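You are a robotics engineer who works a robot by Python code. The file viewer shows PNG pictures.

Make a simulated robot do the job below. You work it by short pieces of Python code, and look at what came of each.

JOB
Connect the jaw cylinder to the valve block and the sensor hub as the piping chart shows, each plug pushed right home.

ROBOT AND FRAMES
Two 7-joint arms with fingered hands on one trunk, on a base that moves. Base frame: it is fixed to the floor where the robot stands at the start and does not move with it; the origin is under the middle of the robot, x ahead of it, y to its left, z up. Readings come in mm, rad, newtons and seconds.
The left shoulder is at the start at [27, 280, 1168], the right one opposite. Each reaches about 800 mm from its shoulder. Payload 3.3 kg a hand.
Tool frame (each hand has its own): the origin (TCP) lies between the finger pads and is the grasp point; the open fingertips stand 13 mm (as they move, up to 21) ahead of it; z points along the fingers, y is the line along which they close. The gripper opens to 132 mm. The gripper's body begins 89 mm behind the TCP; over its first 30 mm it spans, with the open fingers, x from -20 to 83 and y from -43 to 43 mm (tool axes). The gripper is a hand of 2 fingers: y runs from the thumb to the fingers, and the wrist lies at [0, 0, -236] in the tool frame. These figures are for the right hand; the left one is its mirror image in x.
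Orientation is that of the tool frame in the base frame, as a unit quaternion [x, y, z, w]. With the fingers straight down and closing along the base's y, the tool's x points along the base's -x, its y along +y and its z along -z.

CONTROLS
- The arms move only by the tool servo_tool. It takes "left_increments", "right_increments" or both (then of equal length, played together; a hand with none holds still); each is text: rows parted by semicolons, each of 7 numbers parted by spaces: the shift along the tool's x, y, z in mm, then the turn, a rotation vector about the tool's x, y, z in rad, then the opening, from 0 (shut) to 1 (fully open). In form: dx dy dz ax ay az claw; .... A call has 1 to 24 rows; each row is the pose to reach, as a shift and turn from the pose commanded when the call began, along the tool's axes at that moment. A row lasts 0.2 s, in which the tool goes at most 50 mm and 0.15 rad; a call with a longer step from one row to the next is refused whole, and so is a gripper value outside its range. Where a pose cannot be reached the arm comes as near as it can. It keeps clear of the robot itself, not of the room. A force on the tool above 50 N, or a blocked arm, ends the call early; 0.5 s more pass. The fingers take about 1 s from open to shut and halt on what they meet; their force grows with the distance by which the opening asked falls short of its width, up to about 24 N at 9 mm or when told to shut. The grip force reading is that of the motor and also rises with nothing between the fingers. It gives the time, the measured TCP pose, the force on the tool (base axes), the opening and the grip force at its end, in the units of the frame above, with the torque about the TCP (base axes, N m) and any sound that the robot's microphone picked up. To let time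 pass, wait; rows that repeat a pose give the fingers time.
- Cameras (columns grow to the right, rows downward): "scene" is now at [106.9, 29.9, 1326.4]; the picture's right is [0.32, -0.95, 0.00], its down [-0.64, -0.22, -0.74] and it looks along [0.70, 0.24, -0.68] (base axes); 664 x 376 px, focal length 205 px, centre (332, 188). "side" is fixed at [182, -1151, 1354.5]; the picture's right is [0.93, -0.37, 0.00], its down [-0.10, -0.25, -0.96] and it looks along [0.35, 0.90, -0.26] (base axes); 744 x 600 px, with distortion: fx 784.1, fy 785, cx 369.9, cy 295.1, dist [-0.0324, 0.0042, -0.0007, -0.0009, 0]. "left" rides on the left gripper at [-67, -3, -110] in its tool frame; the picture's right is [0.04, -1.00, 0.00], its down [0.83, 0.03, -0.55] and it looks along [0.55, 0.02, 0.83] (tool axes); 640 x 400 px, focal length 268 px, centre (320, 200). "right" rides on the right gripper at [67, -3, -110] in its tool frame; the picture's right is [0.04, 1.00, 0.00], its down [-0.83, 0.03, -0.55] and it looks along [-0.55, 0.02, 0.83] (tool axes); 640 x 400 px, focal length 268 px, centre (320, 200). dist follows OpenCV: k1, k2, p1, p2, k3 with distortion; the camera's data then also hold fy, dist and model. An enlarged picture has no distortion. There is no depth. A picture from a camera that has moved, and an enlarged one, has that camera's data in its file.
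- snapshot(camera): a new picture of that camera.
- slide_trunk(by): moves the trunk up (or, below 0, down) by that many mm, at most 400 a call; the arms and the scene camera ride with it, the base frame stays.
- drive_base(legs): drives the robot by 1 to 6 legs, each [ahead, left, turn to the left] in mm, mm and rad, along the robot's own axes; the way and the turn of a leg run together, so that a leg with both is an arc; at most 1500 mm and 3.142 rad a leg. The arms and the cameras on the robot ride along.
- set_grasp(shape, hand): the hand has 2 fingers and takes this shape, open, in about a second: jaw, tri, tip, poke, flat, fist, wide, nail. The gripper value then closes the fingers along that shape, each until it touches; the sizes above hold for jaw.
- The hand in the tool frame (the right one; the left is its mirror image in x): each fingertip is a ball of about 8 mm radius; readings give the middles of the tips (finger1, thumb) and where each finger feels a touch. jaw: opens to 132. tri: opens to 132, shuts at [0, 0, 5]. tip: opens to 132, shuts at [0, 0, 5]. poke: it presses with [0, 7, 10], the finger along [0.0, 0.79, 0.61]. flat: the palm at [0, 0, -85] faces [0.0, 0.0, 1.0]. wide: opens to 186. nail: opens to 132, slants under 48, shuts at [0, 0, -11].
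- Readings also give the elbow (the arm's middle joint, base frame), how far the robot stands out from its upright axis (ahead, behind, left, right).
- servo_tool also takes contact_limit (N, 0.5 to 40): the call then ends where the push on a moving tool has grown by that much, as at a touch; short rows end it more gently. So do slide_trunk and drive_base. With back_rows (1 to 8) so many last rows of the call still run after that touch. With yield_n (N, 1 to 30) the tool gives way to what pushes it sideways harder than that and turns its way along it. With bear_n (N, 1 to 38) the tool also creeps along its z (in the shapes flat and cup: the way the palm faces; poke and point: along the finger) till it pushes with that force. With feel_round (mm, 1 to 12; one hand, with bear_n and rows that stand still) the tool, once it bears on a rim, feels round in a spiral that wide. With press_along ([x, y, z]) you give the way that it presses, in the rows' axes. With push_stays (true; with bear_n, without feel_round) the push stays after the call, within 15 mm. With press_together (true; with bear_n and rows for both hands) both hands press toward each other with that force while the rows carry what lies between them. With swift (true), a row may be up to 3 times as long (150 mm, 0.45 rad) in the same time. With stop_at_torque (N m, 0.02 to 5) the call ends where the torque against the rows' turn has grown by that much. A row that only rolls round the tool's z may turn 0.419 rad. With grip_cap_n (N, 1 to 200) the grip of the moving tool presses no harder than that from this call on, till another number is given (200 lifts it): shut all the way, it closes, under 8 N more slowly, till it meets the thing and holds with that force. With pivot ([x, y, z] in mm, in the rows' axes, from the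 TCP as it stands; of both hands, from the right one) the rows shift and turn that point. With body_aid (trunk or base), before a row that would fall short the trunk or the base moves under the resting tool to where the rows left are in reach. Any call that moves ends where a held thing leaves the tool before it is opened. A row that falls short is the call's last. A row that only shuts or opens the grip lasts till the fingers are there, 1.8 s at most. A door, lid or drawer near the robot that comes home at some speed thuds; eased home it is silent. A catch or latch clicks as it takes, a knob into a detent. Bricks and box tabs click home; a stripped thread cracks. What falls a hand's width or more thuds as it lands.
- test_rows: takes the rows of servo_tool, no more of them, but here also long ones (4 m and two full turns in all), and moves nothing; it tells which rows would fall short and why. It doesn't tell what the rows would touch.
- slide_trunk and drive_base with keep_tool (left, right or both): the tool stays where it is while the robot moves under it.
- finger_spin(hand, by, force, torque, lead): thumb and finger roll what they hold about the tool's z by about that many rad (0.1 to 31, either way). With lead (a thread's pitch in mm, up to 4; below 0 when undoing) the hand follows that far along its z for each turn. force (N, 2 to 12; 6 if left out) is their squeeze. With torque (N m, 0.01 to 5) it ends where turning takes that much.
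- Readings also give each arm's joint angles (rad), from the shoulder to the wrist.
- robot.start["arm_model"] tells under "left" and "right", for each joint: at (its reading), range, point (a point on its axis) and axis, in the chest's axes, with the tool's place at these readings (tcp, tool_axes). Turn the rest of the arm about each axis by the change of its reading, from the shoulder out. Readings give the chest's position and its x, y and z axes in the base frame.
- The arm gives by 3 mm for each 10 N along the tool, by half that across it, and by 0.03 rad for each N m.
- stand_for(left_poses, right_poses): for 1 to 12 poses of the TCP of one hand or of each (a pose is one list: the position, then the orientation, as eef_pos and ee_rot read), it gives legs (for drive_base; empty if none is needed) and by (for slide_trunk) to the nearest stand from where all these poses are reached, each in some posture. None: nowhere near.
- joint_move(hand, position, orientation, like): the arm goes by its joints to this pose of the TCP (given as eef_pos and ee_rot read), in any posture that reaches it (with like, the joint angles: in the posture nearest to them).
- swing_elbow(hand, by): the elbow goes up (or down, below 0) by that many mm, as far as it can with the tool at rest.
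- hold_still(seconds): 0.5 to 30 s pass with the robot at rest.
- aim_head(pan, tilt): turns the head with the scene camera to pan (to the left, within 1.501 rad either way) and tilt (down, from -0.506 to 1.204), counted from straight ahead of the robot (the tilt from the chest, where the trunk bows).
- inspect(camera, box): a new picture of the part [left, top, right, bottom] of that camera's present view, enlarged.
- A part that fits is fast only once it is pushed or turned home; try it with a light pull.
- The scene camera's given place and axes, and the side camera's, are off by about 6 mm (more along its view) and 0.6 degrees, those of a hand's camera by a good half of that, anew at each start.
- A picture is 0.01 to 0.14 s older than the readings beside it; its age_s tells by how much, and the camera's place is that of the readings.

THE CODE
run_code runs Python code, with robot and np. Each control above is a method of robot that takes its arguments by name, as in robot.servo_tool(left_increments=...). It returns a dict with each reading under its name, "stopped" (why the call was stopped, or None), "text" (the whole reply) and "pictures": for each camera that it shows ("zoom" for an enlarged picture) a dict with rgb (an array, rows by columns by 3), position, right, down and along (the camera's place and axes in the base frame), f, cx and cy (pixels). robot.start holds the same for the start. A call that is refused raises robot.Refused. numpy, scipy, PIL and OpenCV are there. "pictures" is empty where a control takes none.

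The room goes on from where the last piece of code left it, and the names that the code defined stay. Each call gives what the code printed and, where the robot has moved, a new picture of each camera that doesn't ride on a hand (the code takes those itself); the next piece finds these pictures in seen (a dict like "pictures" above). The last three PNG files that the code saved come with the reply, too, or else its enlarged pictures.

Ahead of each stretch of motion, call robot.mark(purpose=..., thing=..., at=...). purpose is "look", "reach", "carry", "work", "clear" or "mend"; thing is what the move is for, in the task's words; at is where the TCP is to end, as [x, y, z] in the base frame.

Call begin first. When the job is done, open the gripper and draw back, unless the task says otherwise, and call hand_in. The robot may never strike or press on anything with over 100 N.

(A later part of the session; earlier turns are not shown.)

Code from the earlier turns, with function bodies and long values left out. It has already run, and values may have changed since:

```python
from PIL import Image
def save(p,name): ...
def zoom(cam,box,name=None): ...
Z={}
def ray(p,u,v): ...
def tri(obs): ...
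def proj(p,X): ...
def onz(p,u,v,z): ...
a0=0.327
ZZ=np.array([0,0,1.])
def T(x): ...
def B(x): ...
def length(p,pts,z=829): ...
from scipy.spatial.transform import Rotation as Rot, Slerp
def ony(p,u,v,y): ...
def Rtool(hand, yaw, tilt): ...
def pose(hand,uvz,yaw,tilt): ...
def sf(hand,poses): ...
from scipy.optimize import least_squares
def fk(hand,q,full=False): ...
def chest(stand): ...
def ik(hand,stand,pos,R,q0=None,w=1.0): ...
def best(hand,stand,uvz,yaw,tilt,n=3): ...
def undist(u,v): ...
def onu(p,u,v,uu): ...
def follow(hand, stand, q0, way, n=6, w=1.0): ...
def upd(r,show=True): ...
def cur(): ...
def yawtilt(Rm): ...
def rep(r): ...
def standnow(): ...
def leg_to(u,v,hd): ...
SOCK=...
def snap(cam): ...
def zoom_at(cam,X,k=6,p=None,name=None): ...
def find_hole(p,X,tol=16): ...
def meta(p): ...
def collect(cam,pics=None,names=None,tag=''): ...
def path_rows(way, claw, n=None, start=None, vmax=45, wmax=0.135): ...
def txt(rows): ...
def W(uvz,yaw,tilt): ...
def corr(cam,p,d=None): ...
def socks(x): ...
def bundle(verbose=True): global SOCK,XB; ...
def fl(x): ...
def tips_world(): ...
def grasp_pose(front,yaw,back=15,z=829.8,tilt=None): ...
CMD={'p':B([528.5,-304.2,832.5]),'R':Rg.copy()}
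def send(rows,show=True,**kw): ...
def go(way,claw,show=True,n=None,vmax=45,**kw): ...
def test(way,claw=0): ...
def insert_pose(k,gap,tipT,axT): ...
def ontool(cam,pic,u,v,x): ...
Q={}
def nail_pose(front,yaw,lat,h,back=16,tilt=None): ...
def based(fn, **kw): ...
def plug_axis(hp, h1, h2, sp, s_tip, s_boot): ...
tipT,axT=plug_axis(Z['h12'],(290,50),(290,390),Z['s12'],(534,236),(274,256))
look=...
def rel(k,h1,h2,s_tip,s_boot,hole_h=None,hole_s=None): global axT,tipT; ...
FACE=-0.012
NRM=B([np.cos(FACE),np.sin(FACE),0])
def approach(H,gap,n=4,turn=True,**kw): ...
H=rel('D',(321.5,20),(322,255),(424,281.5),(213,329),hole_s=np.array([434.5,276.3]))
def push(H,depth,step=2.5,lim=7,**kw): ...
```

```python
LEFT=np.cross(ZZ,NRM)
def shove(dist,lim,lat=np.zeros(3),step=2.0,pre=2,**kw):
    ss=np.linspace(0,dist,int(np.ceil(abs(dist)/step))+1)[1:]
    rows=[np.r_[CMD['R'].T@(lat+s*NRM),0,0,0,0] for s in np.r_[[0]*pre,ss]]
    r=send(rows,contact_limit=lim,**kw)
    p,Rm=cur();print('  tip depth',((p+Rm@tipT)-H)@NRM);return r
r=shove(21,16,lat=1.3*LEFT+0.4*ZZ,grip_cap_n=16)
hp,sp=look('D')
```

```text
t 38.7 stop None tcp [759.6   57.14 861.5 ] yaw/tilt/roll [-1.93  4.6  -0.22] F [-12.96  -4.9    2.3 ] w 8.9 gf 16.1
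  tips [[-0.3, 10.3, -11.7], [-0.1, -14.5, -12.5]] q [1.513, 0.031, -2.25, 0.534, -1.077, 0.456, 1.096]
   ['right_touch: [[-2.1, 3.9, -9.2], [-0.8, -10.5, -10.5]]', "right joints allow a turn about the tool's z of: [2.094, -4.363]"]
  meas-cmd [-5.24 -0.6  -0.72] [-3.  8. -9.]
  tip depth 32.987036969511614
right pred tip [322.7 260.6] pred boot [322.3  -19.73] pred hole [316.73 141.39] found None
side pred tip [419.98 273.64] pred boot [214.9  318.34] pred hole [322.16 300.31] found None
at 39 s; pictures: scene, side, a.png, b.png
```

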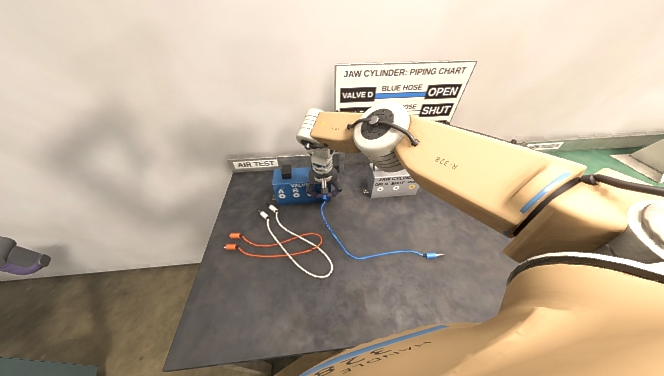

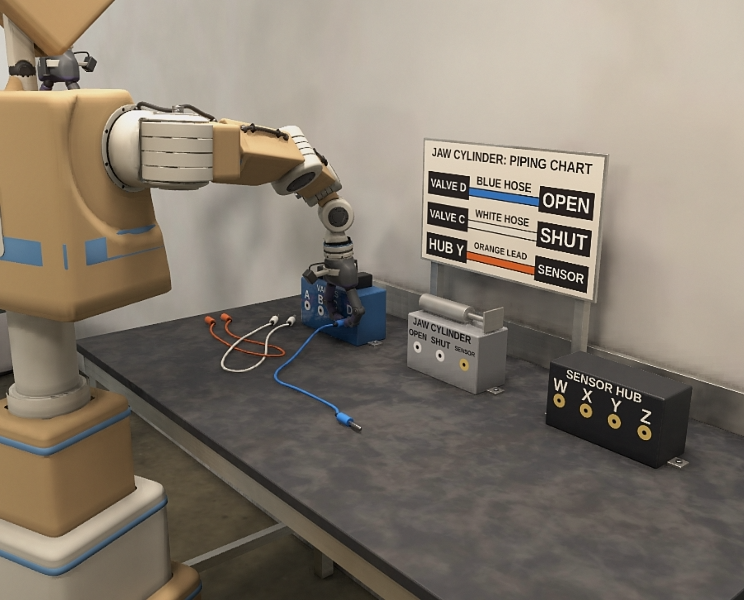

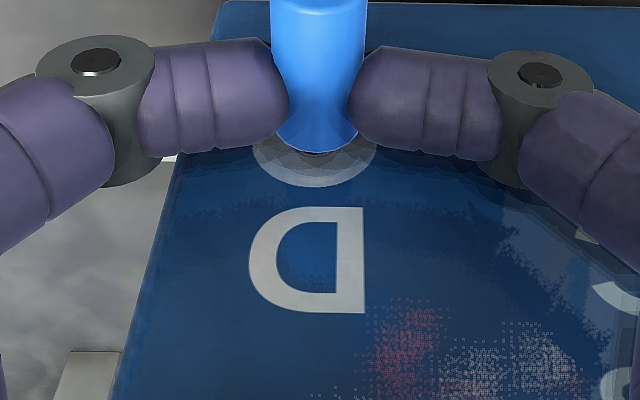

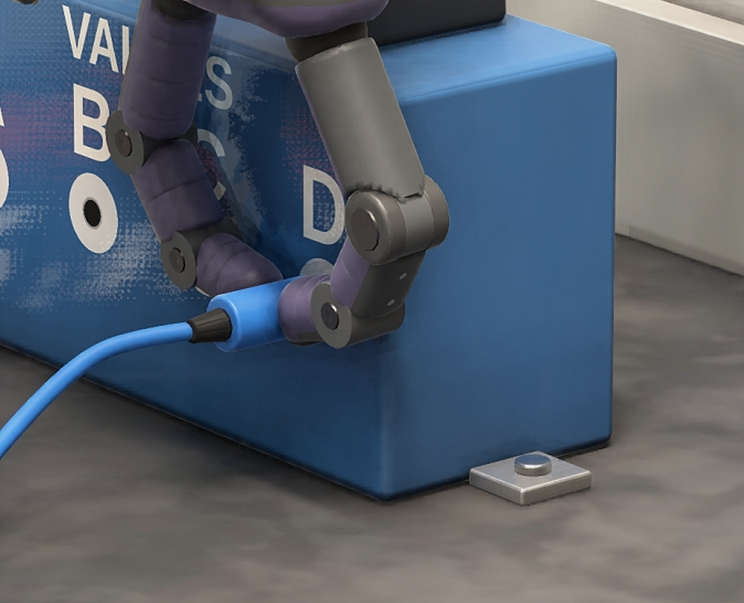

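```python
robot.mark(purpose='work',thing='blue hose plug into VALVE D',at=fl(cur()[0]-22*NRM))
def relmove(seq,**kw):
    # seq of (along,left,up,claw) from the commanded pose
    return send([np.r_[CMD['R'].T@(a*NRM+l*LEFT+u*ZZ),0,0,0,c] for a,l,u,c in seq],**kw)
r=relmove([(-3,0,0,0.1),(-5,0,0,0.15),(-9,-0.5,0,0.16),(-18,-1,-0.5,0.16),(-28,-1.2,-1,0.16),(-33,-1.2,-1,0.14)])
p,Rm=cur()
Z['hp']=zoom('right',[200,140,440,290],'a.png');Z['sp']=zoom_at('side',SOCK['D']-20*NRM,8,name='b.png')
print(proj(corr('side',Z['sp']),SOCK['D']),[proj(corr('side',Z['sp']),SOCK['D']-d*NRM) for d in(28,38,42)])
print([proj(corr('right',Z['hp']),t) for t in tips_world()])
```

```text
t 40.2 stop None tcp [730.64  56.72 859.2 ] yaw/tilt/roll [-1.7   4.96 -0.16] F [ 0.   0.  -0.5] w 18.8 gf 0.0
  tips [[-0.7, 16.8, -11.3], [0.2, -18.6, -11.2]] q [1.553, 0.199, -2.051, 0.93, -1.124, 0.175, 1.222]
   ["right joints allow a turn about the tool's z of: [2.443, -4.538]"]
  meas-cmd [-1.2  -0.22 -2.02] [-2.  2. -4.]
[426.41 276.52] [array([339.8 , 296.94]), array([308.42, 304.34]), array([295.79, 307.32])]
[array([414.38, 176.9 ]), array([198.09, 165.22])]
at 40 s; pictures: scene, side, a.png, b.png
```

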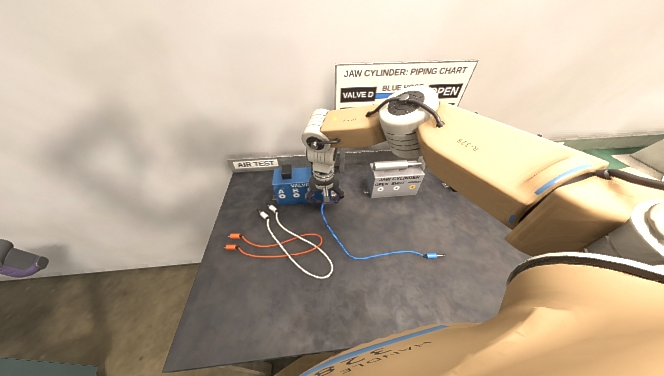

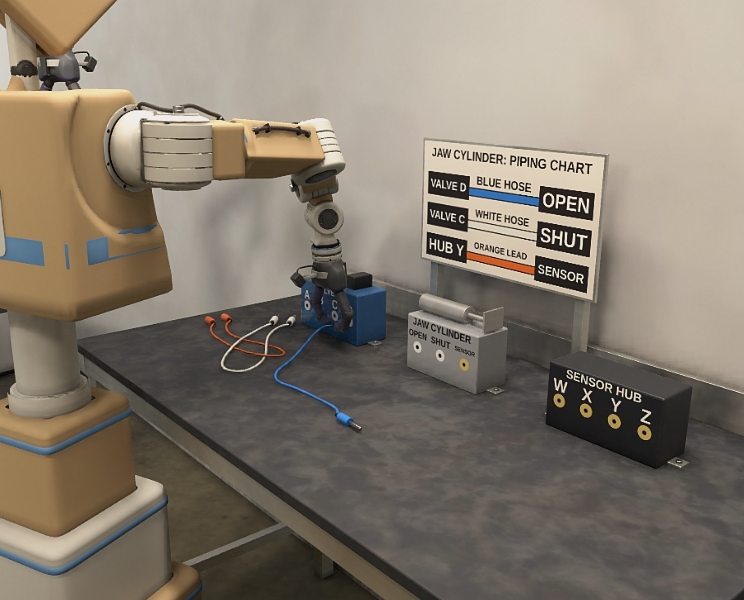

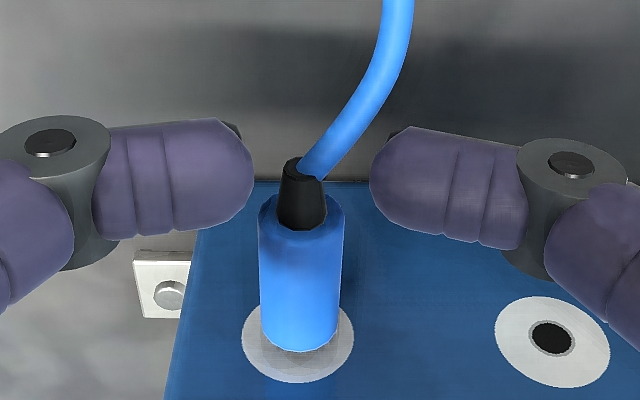

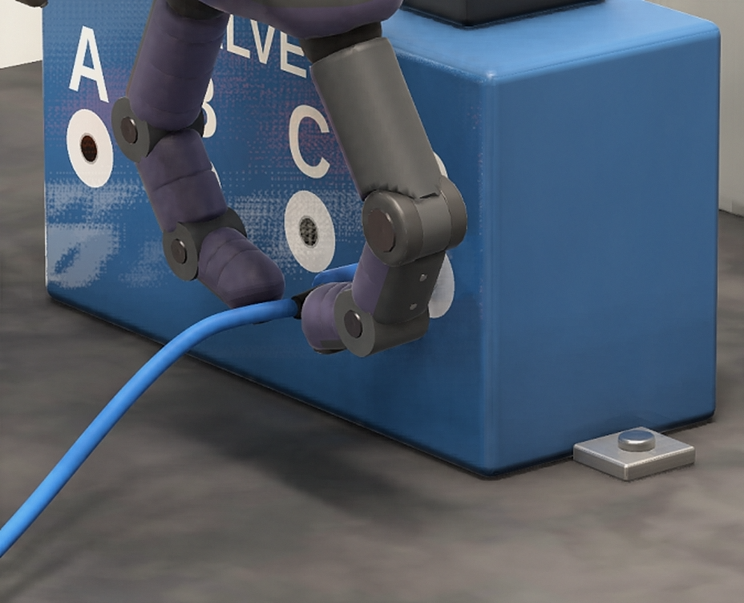

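```python
r=relmove([(2,-1.4,0.3,0.08),(3.5,-1.5,0.4,0),(3.5,-1.5,0.4,0)],grip_cap_n=18)
Z['hp']=zoom('right',[200,140,440,290],'c.png')
r=shove(12,22,step=1.5,pre=0)
Z['hp']=zoom('right',[200,140,440,290],'a.png');Z['sp']=zoom_at('side',SOCK['D']-20*NRM,8,name='b.png')
```

```text
t 41.3 stop None tcp [733.38  54.84 861.9 ] yaw/tilt/roll [-1.93  4.85 -0.14] F [-0.69  1.4   1.5 ] w 3.1 gf 9.7
  tips [[-0.3, 9.2, -9.9], [-0.4, -11.9, -10.8]] q [1.553, 0.195, -2.056, 0.906, -1.122, 0.19, 1.206]
   ['right_touch: [[-1.0, 2.4, -8.8], [-1.1, -5.1, -9.0]]', "right joints allow a turn about the tool's z of: [2.269, -4.538]"]
  meas-cmd [-1.94 -0.55  0.28] [-2.  3. -8.]
t 43.1 stop None tcp [739.42  56.17 860.5 ] yaw/tilt/roll [-1.71  4.47 -0.32] F [-16.95  -0.8    1.7 ] w 1.6 gf 18.2
  tips [[0.2, 6.7, -10.6], [0.2, -9.7, -12.7]] q [1.541, 0.152, -2.087, 0.799, -1.119, 0.25, 1.159]
   ['right_touch: [[-1.1, 3.6, -10.1], [-1.6, -5.2, -10.2]]', "right joints allow a turn about the tool's z of: [2.443, -4.538]", 'heard: snap']
  meas-cmd [-7.89  0.92 -1.12] [-5. 10. -5.]
  tip depth 12.856908925577157
at 43 s; pictures: scene, side, c.png, a.png, b.png
```

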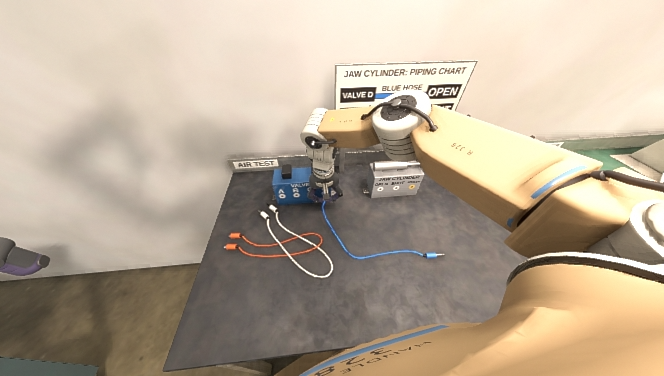

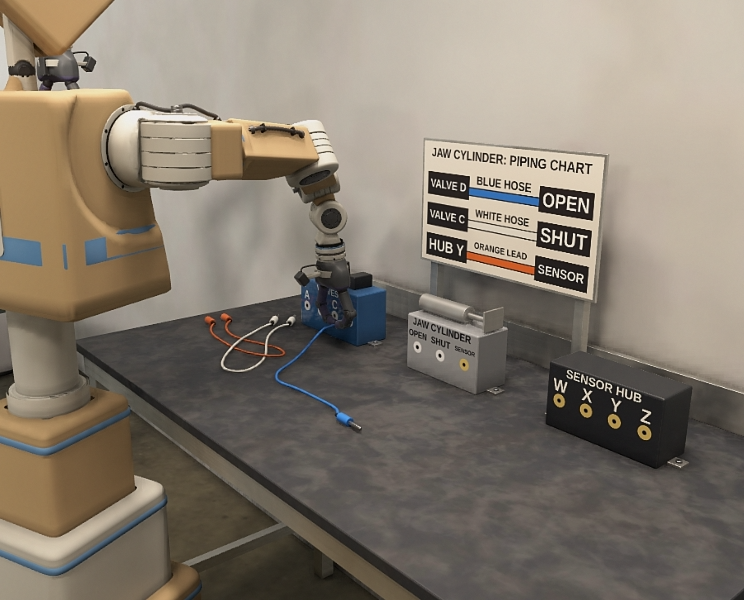

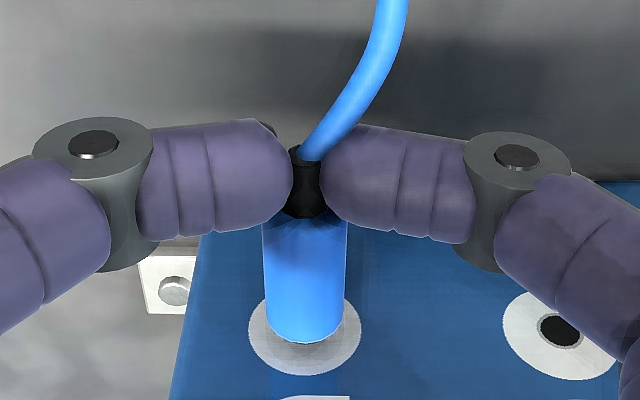

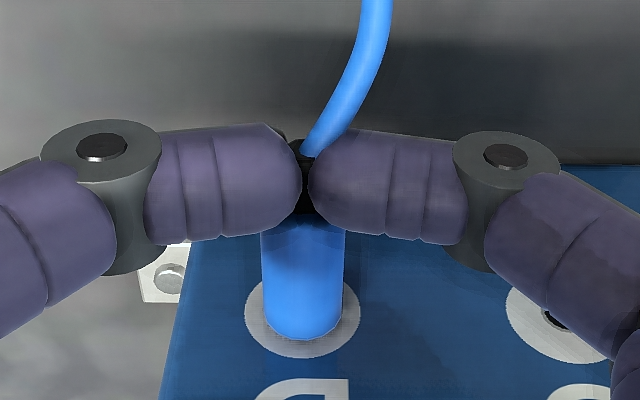

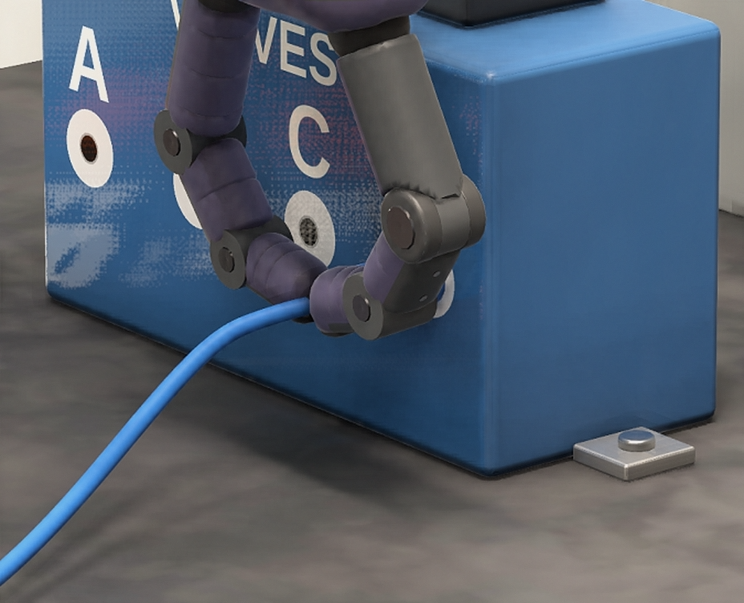

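```python
r=relmove([(-3,0,0,0),(-6.5,0,0,0),(-9,0,0,0),(-9,0,0,0),(-9,0,0,0)])
Z['hp']=zoom('right',[200,140,440,290],'a.png')
Z['s']=zoom('side',[305,385,398,460],'b.png');Z['c']=zoom('scene',[380,225,490,287],'c.png')
```

```text
t 44.1 stop None tcp [738.06  56.21 861.2 ] yaw/tilt/roll [-1.8   5.25  0.26] F [0.2 1.2 1. ] w 1.5 gf 18.3
  tips [[0.2, 6.7, -10.6], [0.2, -9.7, -12.7]] q [1.55, 0.195, -2.054, 0.892, -1.117, 0.188, 1.194]
   ['right_mean force: [-1.36, 0.6, 0.51]', 'right_touch: [[-0.2, 1.7, -9.2], [-1.4, -4.0, -9.5]]', "right joints allow a turn about the tool's z of: [2.269, -4.538]"]
  meas-cmd [-0.25  0.85 -0.42] [ 5. -4. -6.]
at 44 s; pictures: scene, side, a.png, b.png, c.png
```

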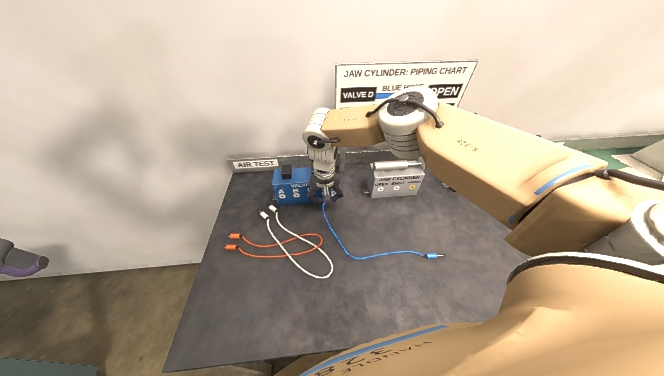

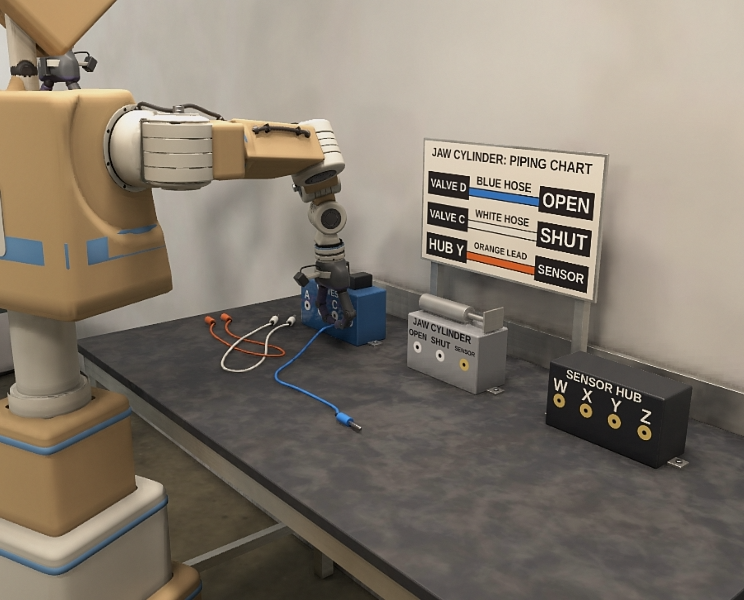

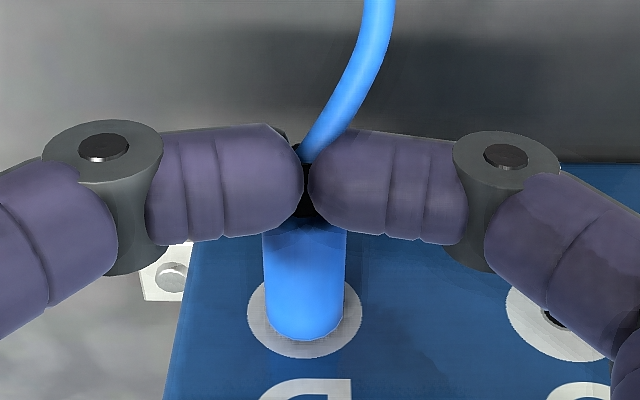

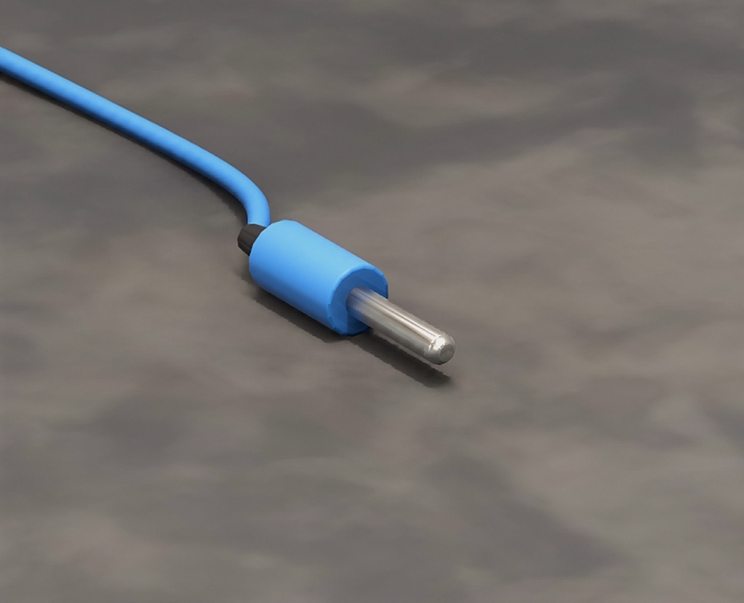

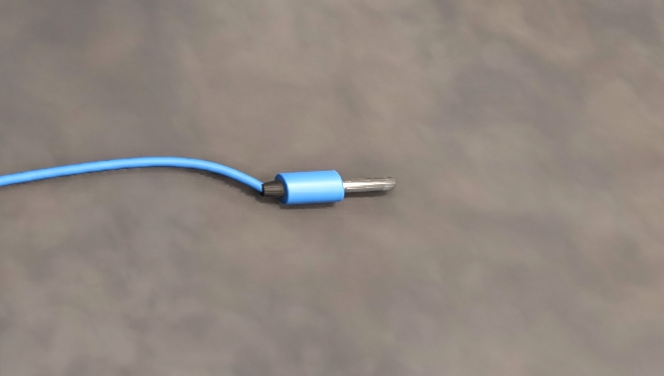

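```python
r=relmove([(-1.5,0,0,0),(-2.5,0,0,0),(-2.5,0,0,0),(-2.5,0,0,0)])
Z['hp']=zoom('right',[200,140,440,290],'a.png')
s=corr('side',Z['s']);c=corr('scene',Z['c'])
for nm,a,b in [('tip',(446,352),(395,183)),('front',(360,300),(340,186)),('boot',(245,237),(263,189))]:
    x,e=tri([(s,*a),(c,*b)]);Q[nm]=T(x);print(nm,T(x),e)
ax=Q['tip']-Q['boot'];yw=np.degrees(np.arctan2(ax[1],ax[0]));print('yaw',yw,np.linalg.norm(ax))
TL=12
hv=nail_pose(Q['front'],yw,0,38,back=20)
gp=nail_pose(Q['front'],yw,0,0,back=20)
p=T(CMD['p'])
way=[W(p+[-14,0,32],-3,5),W((620,-110,905),-40,8),hv]
test(way,0.2);test(way+[gp],0.2)
```

```text
t 45.0 stop None tcp [737.68  55.71 861.2 ] yaw/tilt/roll [-1.8   5.12  0.16] F [5.67 1.14 0.2 ] w 1.2 gf 17.7
  tips [[0.2, 6.7, -10.6], [0.2, -9.7, -12.7]] q [1.552, 0.194, -2.086, 0.908, -1.091, 0.201, 1.218]
   ['right_mean force: [4.48, 2.42, 0.31]', 'right_touch: [[-0.7, 2.5, -9.2], [0.2, -3.8, -9.4]]', "right joints allow a turn about the tool's z of: [2.269, -4.538]"]
  meas-cmd [ 1.87  0.31 -0.42] [ 3. -2. -6.]
tip [ 519.71 -287.04  829.73] [0.22 0.22]
front [ 521.02 -258.87  830.29] [0.27 0.27]
boot [ 523.19 -220.05  830.1 ] [0.33 0.33]
yaw -92.96970359854147 67.08476025685799
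19 right hand would fall short: row 17, 18, 19 (row 17: joint 5, 7 at its end (1 is at the shoulder); short by 5.0 mm and 0.035 rad; another posture of the arm reaches the last pose; with body_aid the robot looks for a place from which the rows are in reach)
right fingertips at the last pose, as now bent (base frame): [[577.0, -57.0, 866.0], [561.0, -61.0, 867.0]]
20 right hand would fall short: row 17 (row 17: joint 5, 7 at its end (1 is at the shoulder); short by 9.0 mm and 0.07 rad; another posture of the arm reaches the last pose; with body_aid the robot looks for a place from which the rows are in reach)
right fingertips at the last pose, as now bent (base frame): [[577.0, -57.0, 828.0], [561.0, -61.0, 829.0]]
at 45 s; pictures: scene, side, a.png
```

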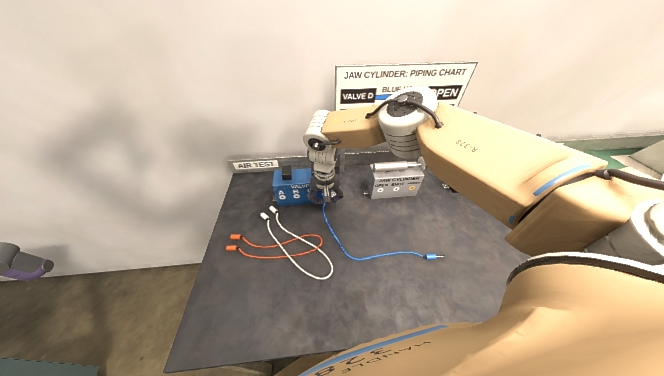

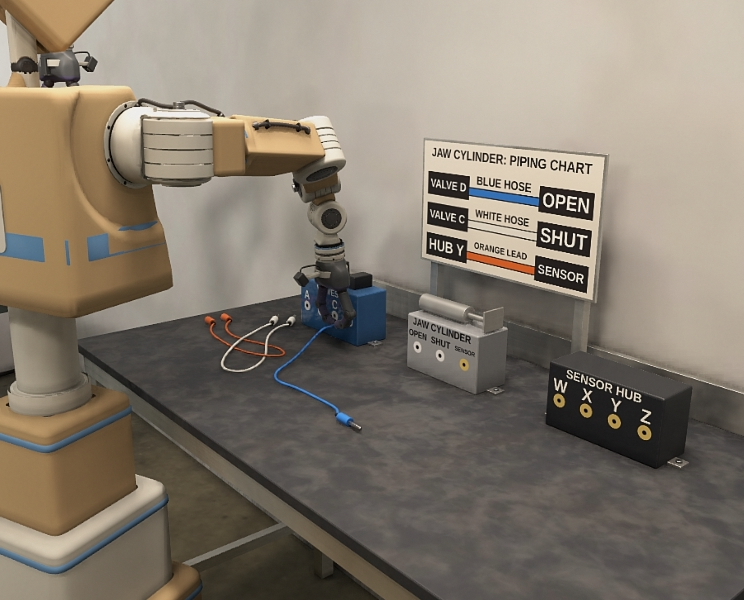

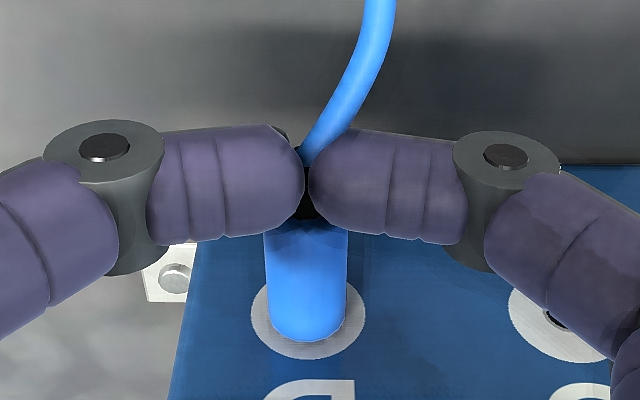

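```python
for tl,hh,yy in [(8,22,yw),(6,22,yw+3),(8,22,yw+5)]:
    hv=nail_pose(Q['front'],yy,0,hh,back=20,tilt=tl);gp=nail_pose(Q['front'],yy,0,0,back=20,tilt=tl)
    way=[W(p+[-12,0,26],-3,5),W((620,-110,880),-40,6),hv]
    print(tl,hh,yy);test(way,0.2);test(way+[gp],0.2)
```

```text
8 22 -92.96970359854147
19 every row is in reach
right fingertips at the last pose, as now bent (base frame): [[577.0, -57.0, 850.0], [561.0, -61.0, 851.0]]
20 every row is in reach
right fingertips at the last pose, as now bent (base frame): [[577.0, -57.0, 828.0], [561.0, -61.0, 829.0]]
6 22 -89.96970359854147
19 every row is in reach
right fingertips at the last pose, as now bent (base frame): [[576.0, -57.0, 849.0], [560.0, -62.0, 850.0]]
19 every row is in reach
right fingertips at the last pose, as now bent (base frame): [[576.0, -57.0, 827.0], [560.0, -62.0, 828.0]]
8 22 -87.96970359854147
18 every row is in reach
right fingertips at the last pose, as now bent (base frame): [[575.0, -57.0, 850.0], [560.0, -63.0, 851.0]]
19 every row is in reach
right fingertips at the last pose, as now bent (base frame): [[575.0, -57.0, 828.0], [560.0, -63.0, 829.0]]
at 45 s; pictures: scene, side
```

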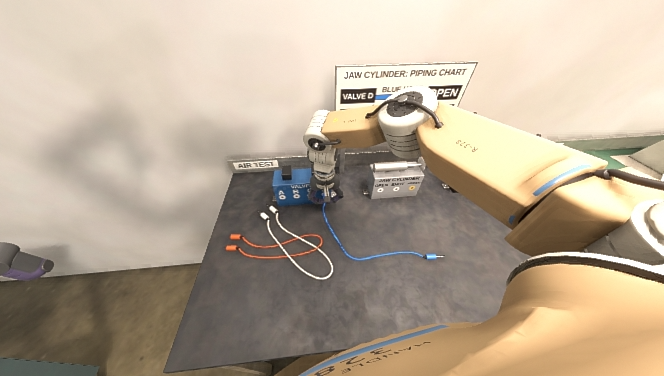

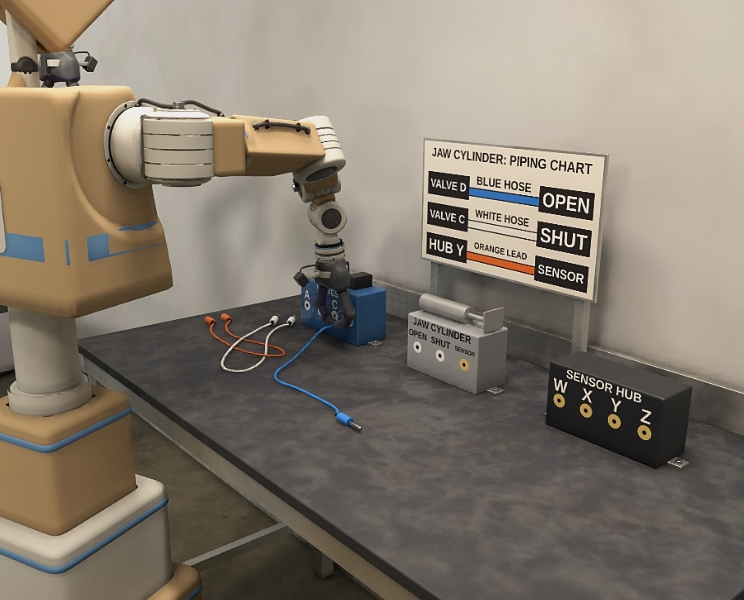

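```python
TL=8
robot.mark(purpose='clear',thing='blue hose plug in VALVE D',at=fl(B(p+[-12,0,26])))
r=relmove([(1,0,0,0.1),(1,0,0,0.2)],show=False)
hv=nail_pose(Q['front'],yw,0,22,back=21)
way=[W(p+[-10,0,26],-3,5),W((620,-110,880),-40,6),hv]
robot.mark(purpose='reach',thing='second blue hose plug',at=fl(nail_pose(Q['front'],yw,0,0,back=21)[0]))
r=go(way,0.2)
Z['h']=zoom('right',[200,100,440,250],'a.png');Z['s']=zoom_at('side',B(Q['front']),8,name='b.png')
Z['sD']=zoom_at('side',SOCK['D']-20*NRM,8,name='c.png')
for cam,k in(('right','h'),('side','s')): print(cam,[proj(corr(cam,Z[k]),B(Q[n])) for n in('tip','front','boot')])
print([proj(corr('side',Z['sD']),SOCK['D']-d*NRM) for d in(0,28,38)])
```

```text
t 51.0 stop None tcp [ 522.27 -239.44  839.1 ] yaw/tilt/roll [-93.25   7.87   0.08] F [-0.57 -0.12  0.8 ] w 27.3 gf 0.1
  tips [[0.4, 21.7, -10.8], [-0.6, -22.3, -10.5]] q [1.461, 1.255, -2.063, 2.204, -1.225, -0.412, 2.937]
   ["right joints allow a turn about the tool's z of: [0.0, -5.934]"]
  meas-cmd [-0.61  0.09 -0.9 ] [ 2. -1. -5.]
right [array([305.44, 381.53]), array([307.51, 293.46]), array([313.71, 122.31])]
side [array([445.06, 344.69]), array([358.88, 292.81]), array([246.34, 228.06])]
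[array([426.41, 276.52]), array([339.8 , 296.94]), array([308.42, 304.34])]
at 51 s; pictures: scene, side, a.png, b.png, c.png
```

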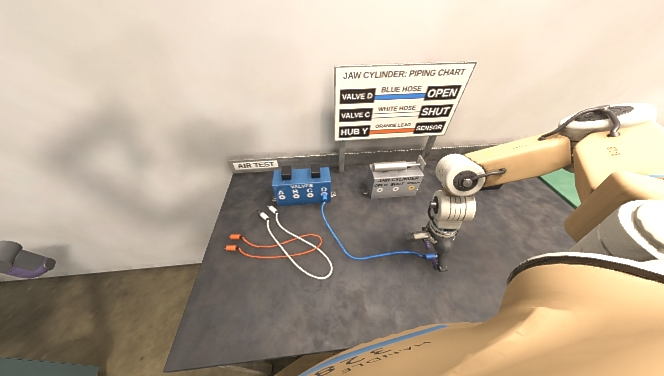

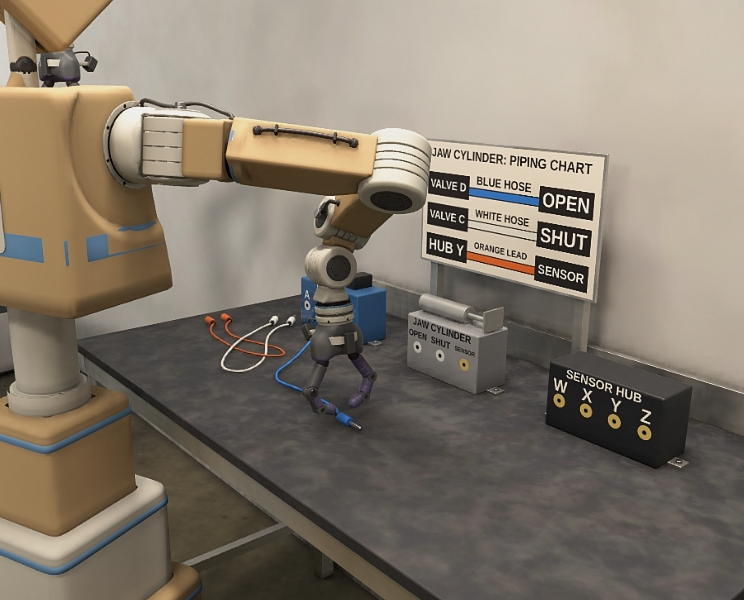

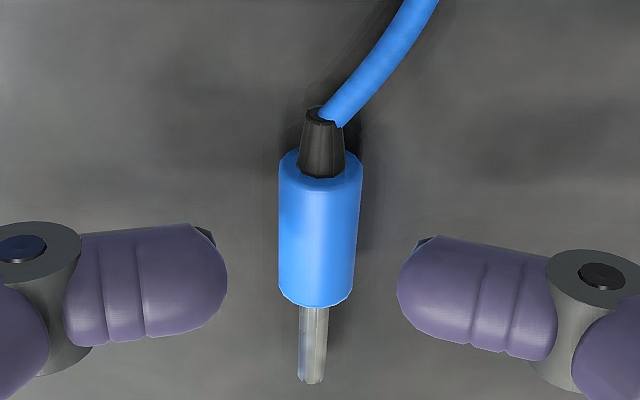

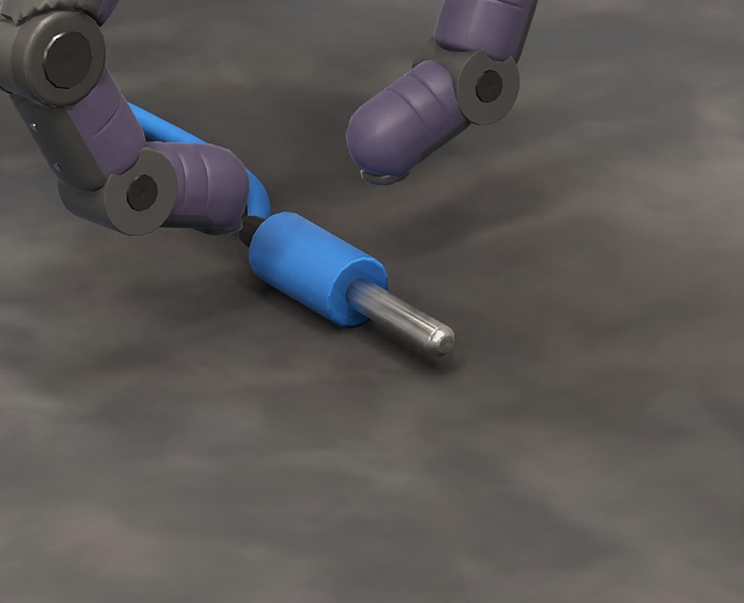

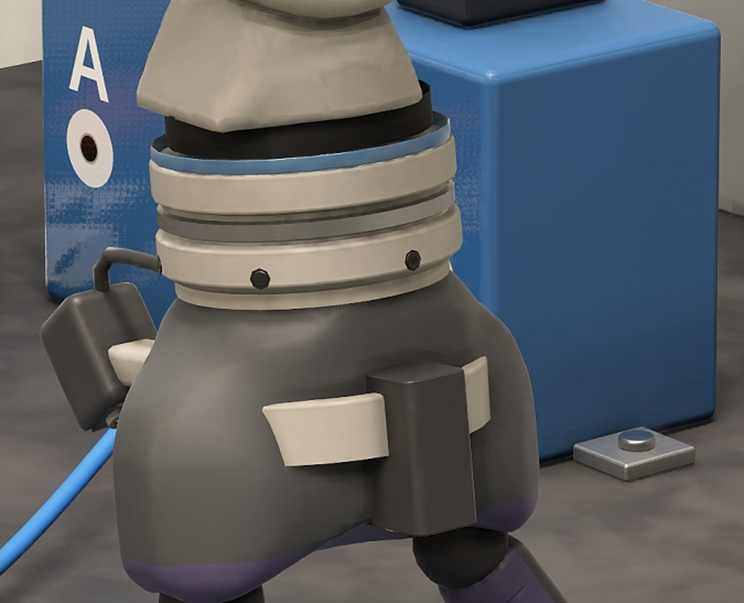

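```python
def from_hand(pic,tip_px,boot_px,Lf=29,z=829.6):
    h=corr('right',pic);t=T(onz(h,*tip_px,z));b=T(onz(h,*boot_px,z));ax=t-b;Ln=np.linalg.norm(ax);ax/=Ln
    mid=(t+b)/2;fr=mid+ax*(Ln/2-Lf)
    y=np.degrees(np.arctan2(ax[1],ax[0]));print('front',fr,'yaw %.1f len %.1f'%(y,Ln));return fr,y
fr,yw=from_hand(Z['h'],(311,374),(323,117))
TIPM=np.array([0,-0.8,-11.0])
def grab(fr,yw,back=21,lat=0,claw=0.2,cap=6,n=5):
    w=nail_pose(fr,yw,lat,0.0,back=back);p,Rm=cur()
    off=CMD['p']-p;off[2]=0
    go([(w[0]+off,w[1])],claw,n=n)
    return send([[0,0,0,0,0,0,claw]]*2+[[0,0,0,0,0,0,0]]*2,bear_n=5,grip_cap_n=cap)
r=grab(fr,yw)
Z['h']=zoom('right',[200,140,440,290],'a.png');Z['s']=zoom_at('side',B(fr),8,name='b.png')
```

```text
front [ 522.68 -255.62  829.6 ] yaw -93.2 len 65.3
t 52.2 stop None tcp [ 523.58 -236.19  817.6 ] yaw/tilt/roll [-93.25   8.03   0.05] F [-0.16 -0.47  3.3 ] w 27.7 gf 0.1
  tips [[-0.5, 21.4, -10.8], [-0.6, -22.3, -10.5]] q [1.393, 1.208, -2.072, 2.136, -1.152, -0.442, 2.904]
   ['right_touch: [[5.3, 16.7, -3.1], [4.7, -16.7, -3.9]]', "right joints allow a turn about the tool's z of: [0.0, -5.934]"]
  meas-cmd [-1.61  0.13 -0.49] [-1. -1. -0.]
t 53.5 stop None tcp [ 523.8  -235.84  817.4 ] yaw/tilt/roll [-93.25   7.96   0.15] F [-0.44 -0.06  4.9 ] w 12.8 gf 4.8
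  tips [[0.2, 13.0, -10.6], [-0.6, -15.1, -11.2]] q [1.393, 1.21, -2.072, 2.133, -1.148, -0.442, 2.899]
   ['right_mean force: [-0.34, -0.06, 3.41]', 'right_touch: [[3.8, 5.8, -7.5], [2.8, -9.9, -7.3]]', "right joints allow a turn about the tool's z of: [0.0, -5.934]"]
  meas-cmd [0. 0. 0.] [0. 0. 0.]
at 54 s; pictures: scene, side, a.png, b.png
```

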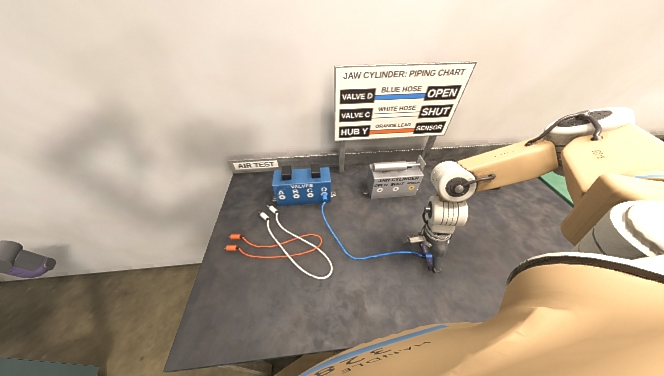

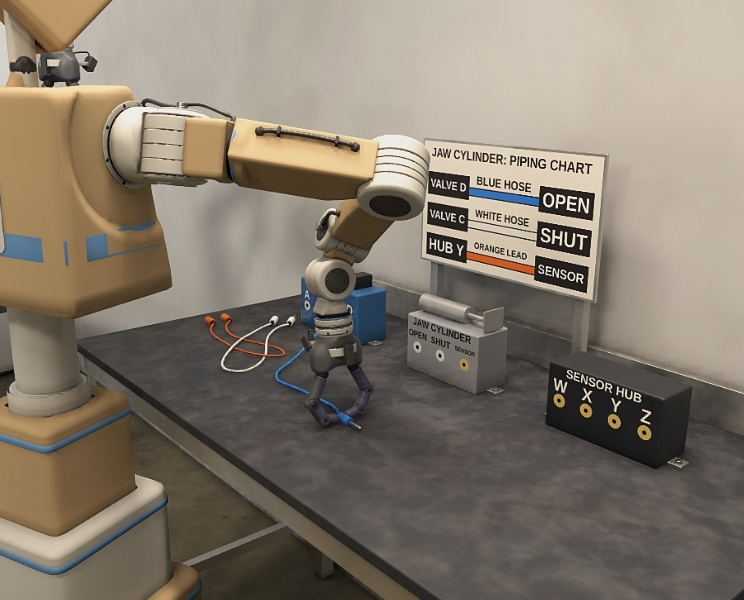

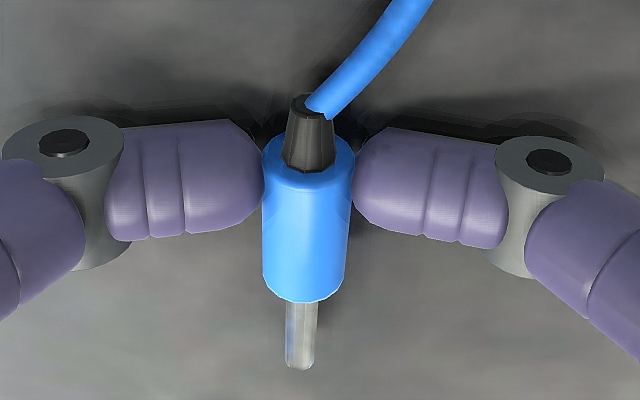

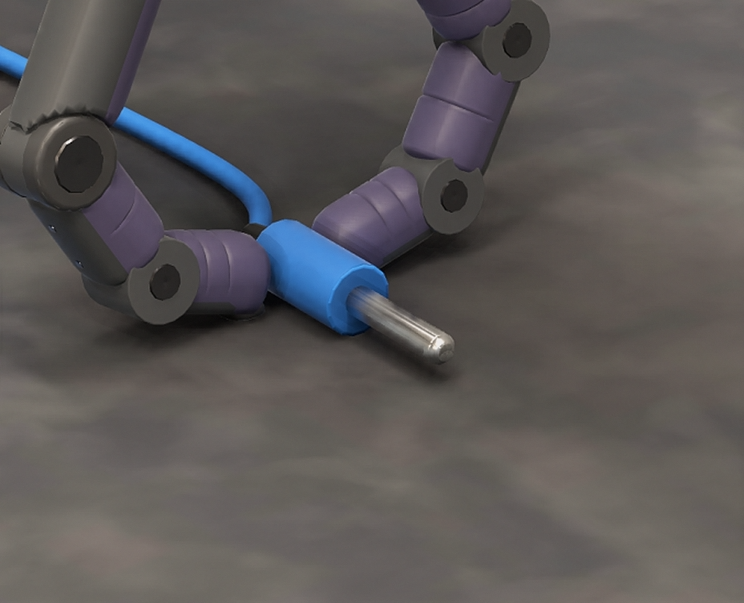

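```python
tipT,axT=plug_axis(Z['h'],(310,110),(300,360),Z['s'],(446,350),(246,233));print(tipT,axT)
pi,Ri=insert_pose('OPEN',11,tipT,axT);print(T(pi),yawtilt(Ri))
p=T(CMD['p'])
way=[W(p+[0,0,18],yw+1,8),W((560,-212,868),-62,8),W((650,-160,872),-14,8),(pi-16*NRM+2*ZZ,Ri),(pi,Ri)]
rows=path_rows(way,0,start=(CMD['p'],CMD['R']),n=22);tr=robot.test_rows(right_increments=txt(rows))['text'];print(tr)
if tr.startswith('every'):
    robot.mark(purpose='carry',thing='blue hose plug to OPEN',at=fl(pi))
    r=send(rows)
    hp,sp=look('OPEN',2.4)
```

```text
tip [ 519.14 -288.01  830.82] len 68.2 yaw -93.4 pitch 0.1 tip in hand pic [299.37 375.72]
[-53.7   -1.66  -6.05] [-0.99 -0.    0.14]
[ 705.68 -149.23  858.77] [-0.5   7.86  0.  ]
every row is in reach
right fingertips at the last pose, as now bent (base frame): [[712.0, 96.0, 867.0], [720.0, 70.0, 867.0]]
t 58.4 stop None tcp [ 706.28 -149.59  857.1 ] yaw/tilt/roll [-0.73  7.9   0.03] F [-0.09  0.66  0.  ] w 11.7 gf 2.9
  tips [[0.0, 12.6, -11.1], [-0.2, -16.1, -10.9]] q [1.559, 0.937, -1.99, 1.599, -1.065, -0.148, 1.056]
   ['right_touch: [[0.2, 5.6, -11.0], [-0.2, -9.4, -12.0]]', "right joints allow a turn about the tool's z of: [2.094, -4.189]"]
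  meas-cmd [ 0.59 -0.36 -1.67] [ 0. -1. -4.]
right pred tip [320.89 251.13] pred boot [331.04  20.85] pred hole [322.2  281.45] found [318.38 285.12]
side pred tip [426.4 274.8] pred boot [206.86 336.3 ] pred hole [457.78 258.25] found None
at 58 s; pictures: scene, side, a.png, b.png
```

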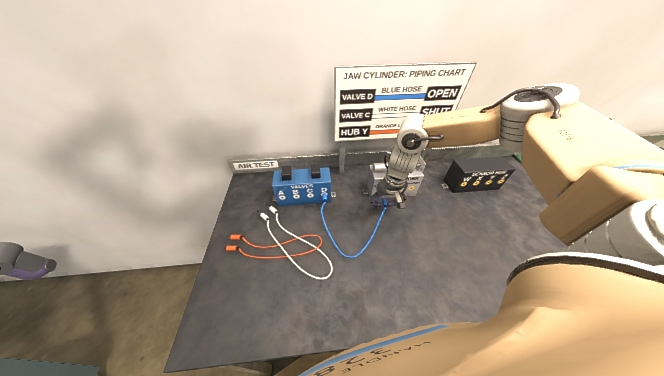

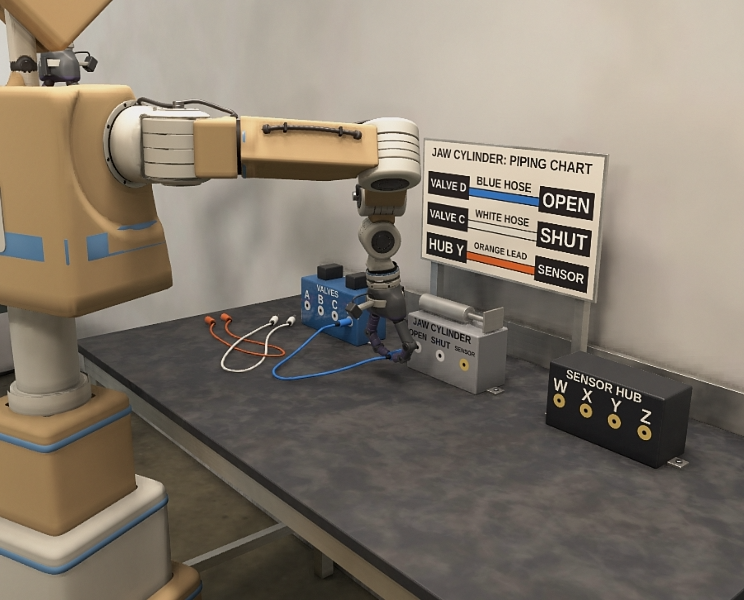

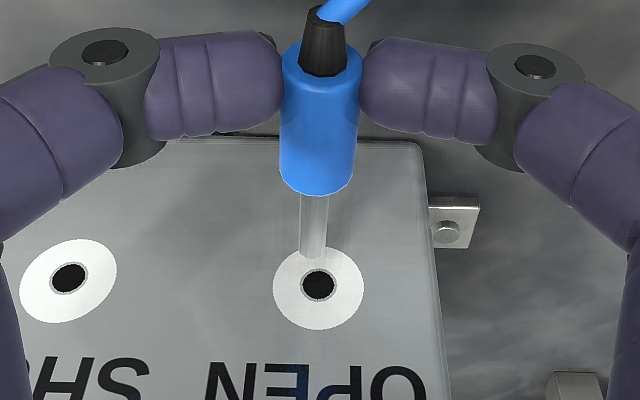

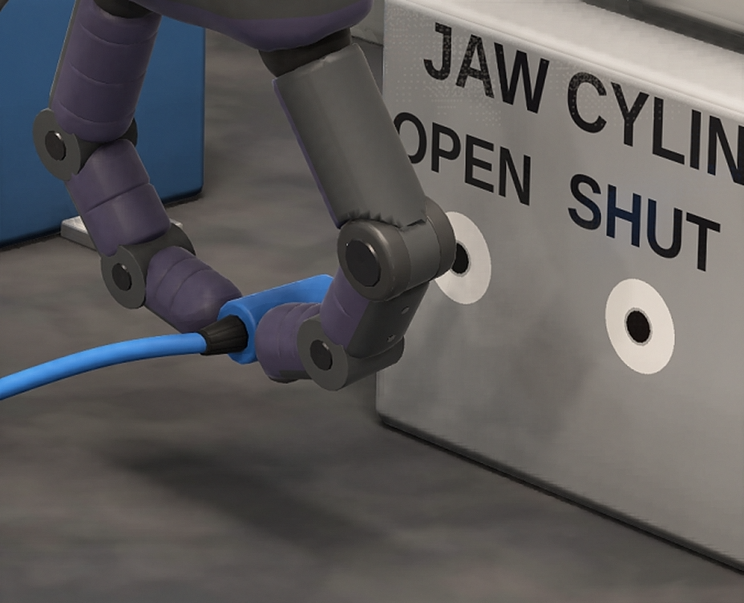

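```python
def fit_plug(cent,sil,L=67.2,Rb=7.5,Rp=3.1):
    # cent: (cam,pic,s from boot end,px,sigma mm); sil: (cam,pic,px,'b'|'p')
    global tipT,axT
    p,Rm=cur();t0=p+Rm@tipT;a=T(Rm@axT)
    cc=[(corr(c,pic),s,np.array(px,float),sg) for c,pic,s,px,sg in cent];ss=[(ray(corr(c,pic),*px),k) for c,pic,px,k in sil]
    def axis(x): return B([np.cos(x[3])*np.cos(x[4]),np.sin(x[3])*np.cos(x[4]),np.sin(x[4])])
    def f(x):
        ax=axis(x);res=[]
        for q,s,px,sg in cc:
            X=x[:3]+(s-L)*ax;res+=list((proj(q,X)-px)*((X-q['position'])@q['along'])/q['f']/np.array(sg))
        for (o,d),k in ss:
            n=np.cross(d,ax);res.append((abs((x[:3]-o)@n)/np.linalg.norm(n)-(x[5] if k=='b' else Rp))/0.15)
        return np.r_[res,(x[5]-Rb)/0.3]
    s=least_squares(f,np.r_[t0,np.arctan2(a[1],a[0]),np.arcsin(a[2]),Rb]);x=s.x
    print('tip',T(x[:3]),'yaw %.1f pitch %.1f R %.2f'%(np.degrees(x[3]),np.degrees(x[4]),x[5]),'res',s.fun.round(1))
    tipT,axT=Rm.T@(x[:3]-p),Rm.T@axis(x);print('tipT',tipT,'axT',axT)
def hole(k,hole_h=None,hole_s=None):
    hp,sp=Z['hp'],Z['sp'];h=corr('right',hp);s=corr('side',sp)
    hh=find_hole(hp,SOCK[k],8) if hole_h is None else np.array(hole_h)
    hs=proj(s,SOCK[k]) if hole_s is None else hole_s
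    o,d1=ray(h,*hh);n=np.cross(d1,h['down']);a,d=ray(s,*hs);H=a+d*((o-a)@n)/(d@n)
    p,Rm=cur();e=H-(p+Rm@tipT)
    print('hole',T(H),'resid in hand',proj(h,H)-hh,'hole-tip (along,left,up)',np.array([e@NRM,e@LEFT,e[2]]));return H
def big(pic,box,name,k=4):
    Image.fromarray(pic['rgb']).crop(box).resize(((box[2]-box[0])*k,(box[3]-box[1])*k),Image.BICUBIC).save(name)
big(Z['sp'],(180,250,380,390),'a.png');big(Z['hp'],(250,0,390,340),'b.png',3)
```

```text
at 58 s; pictures: a.png, b.png
```

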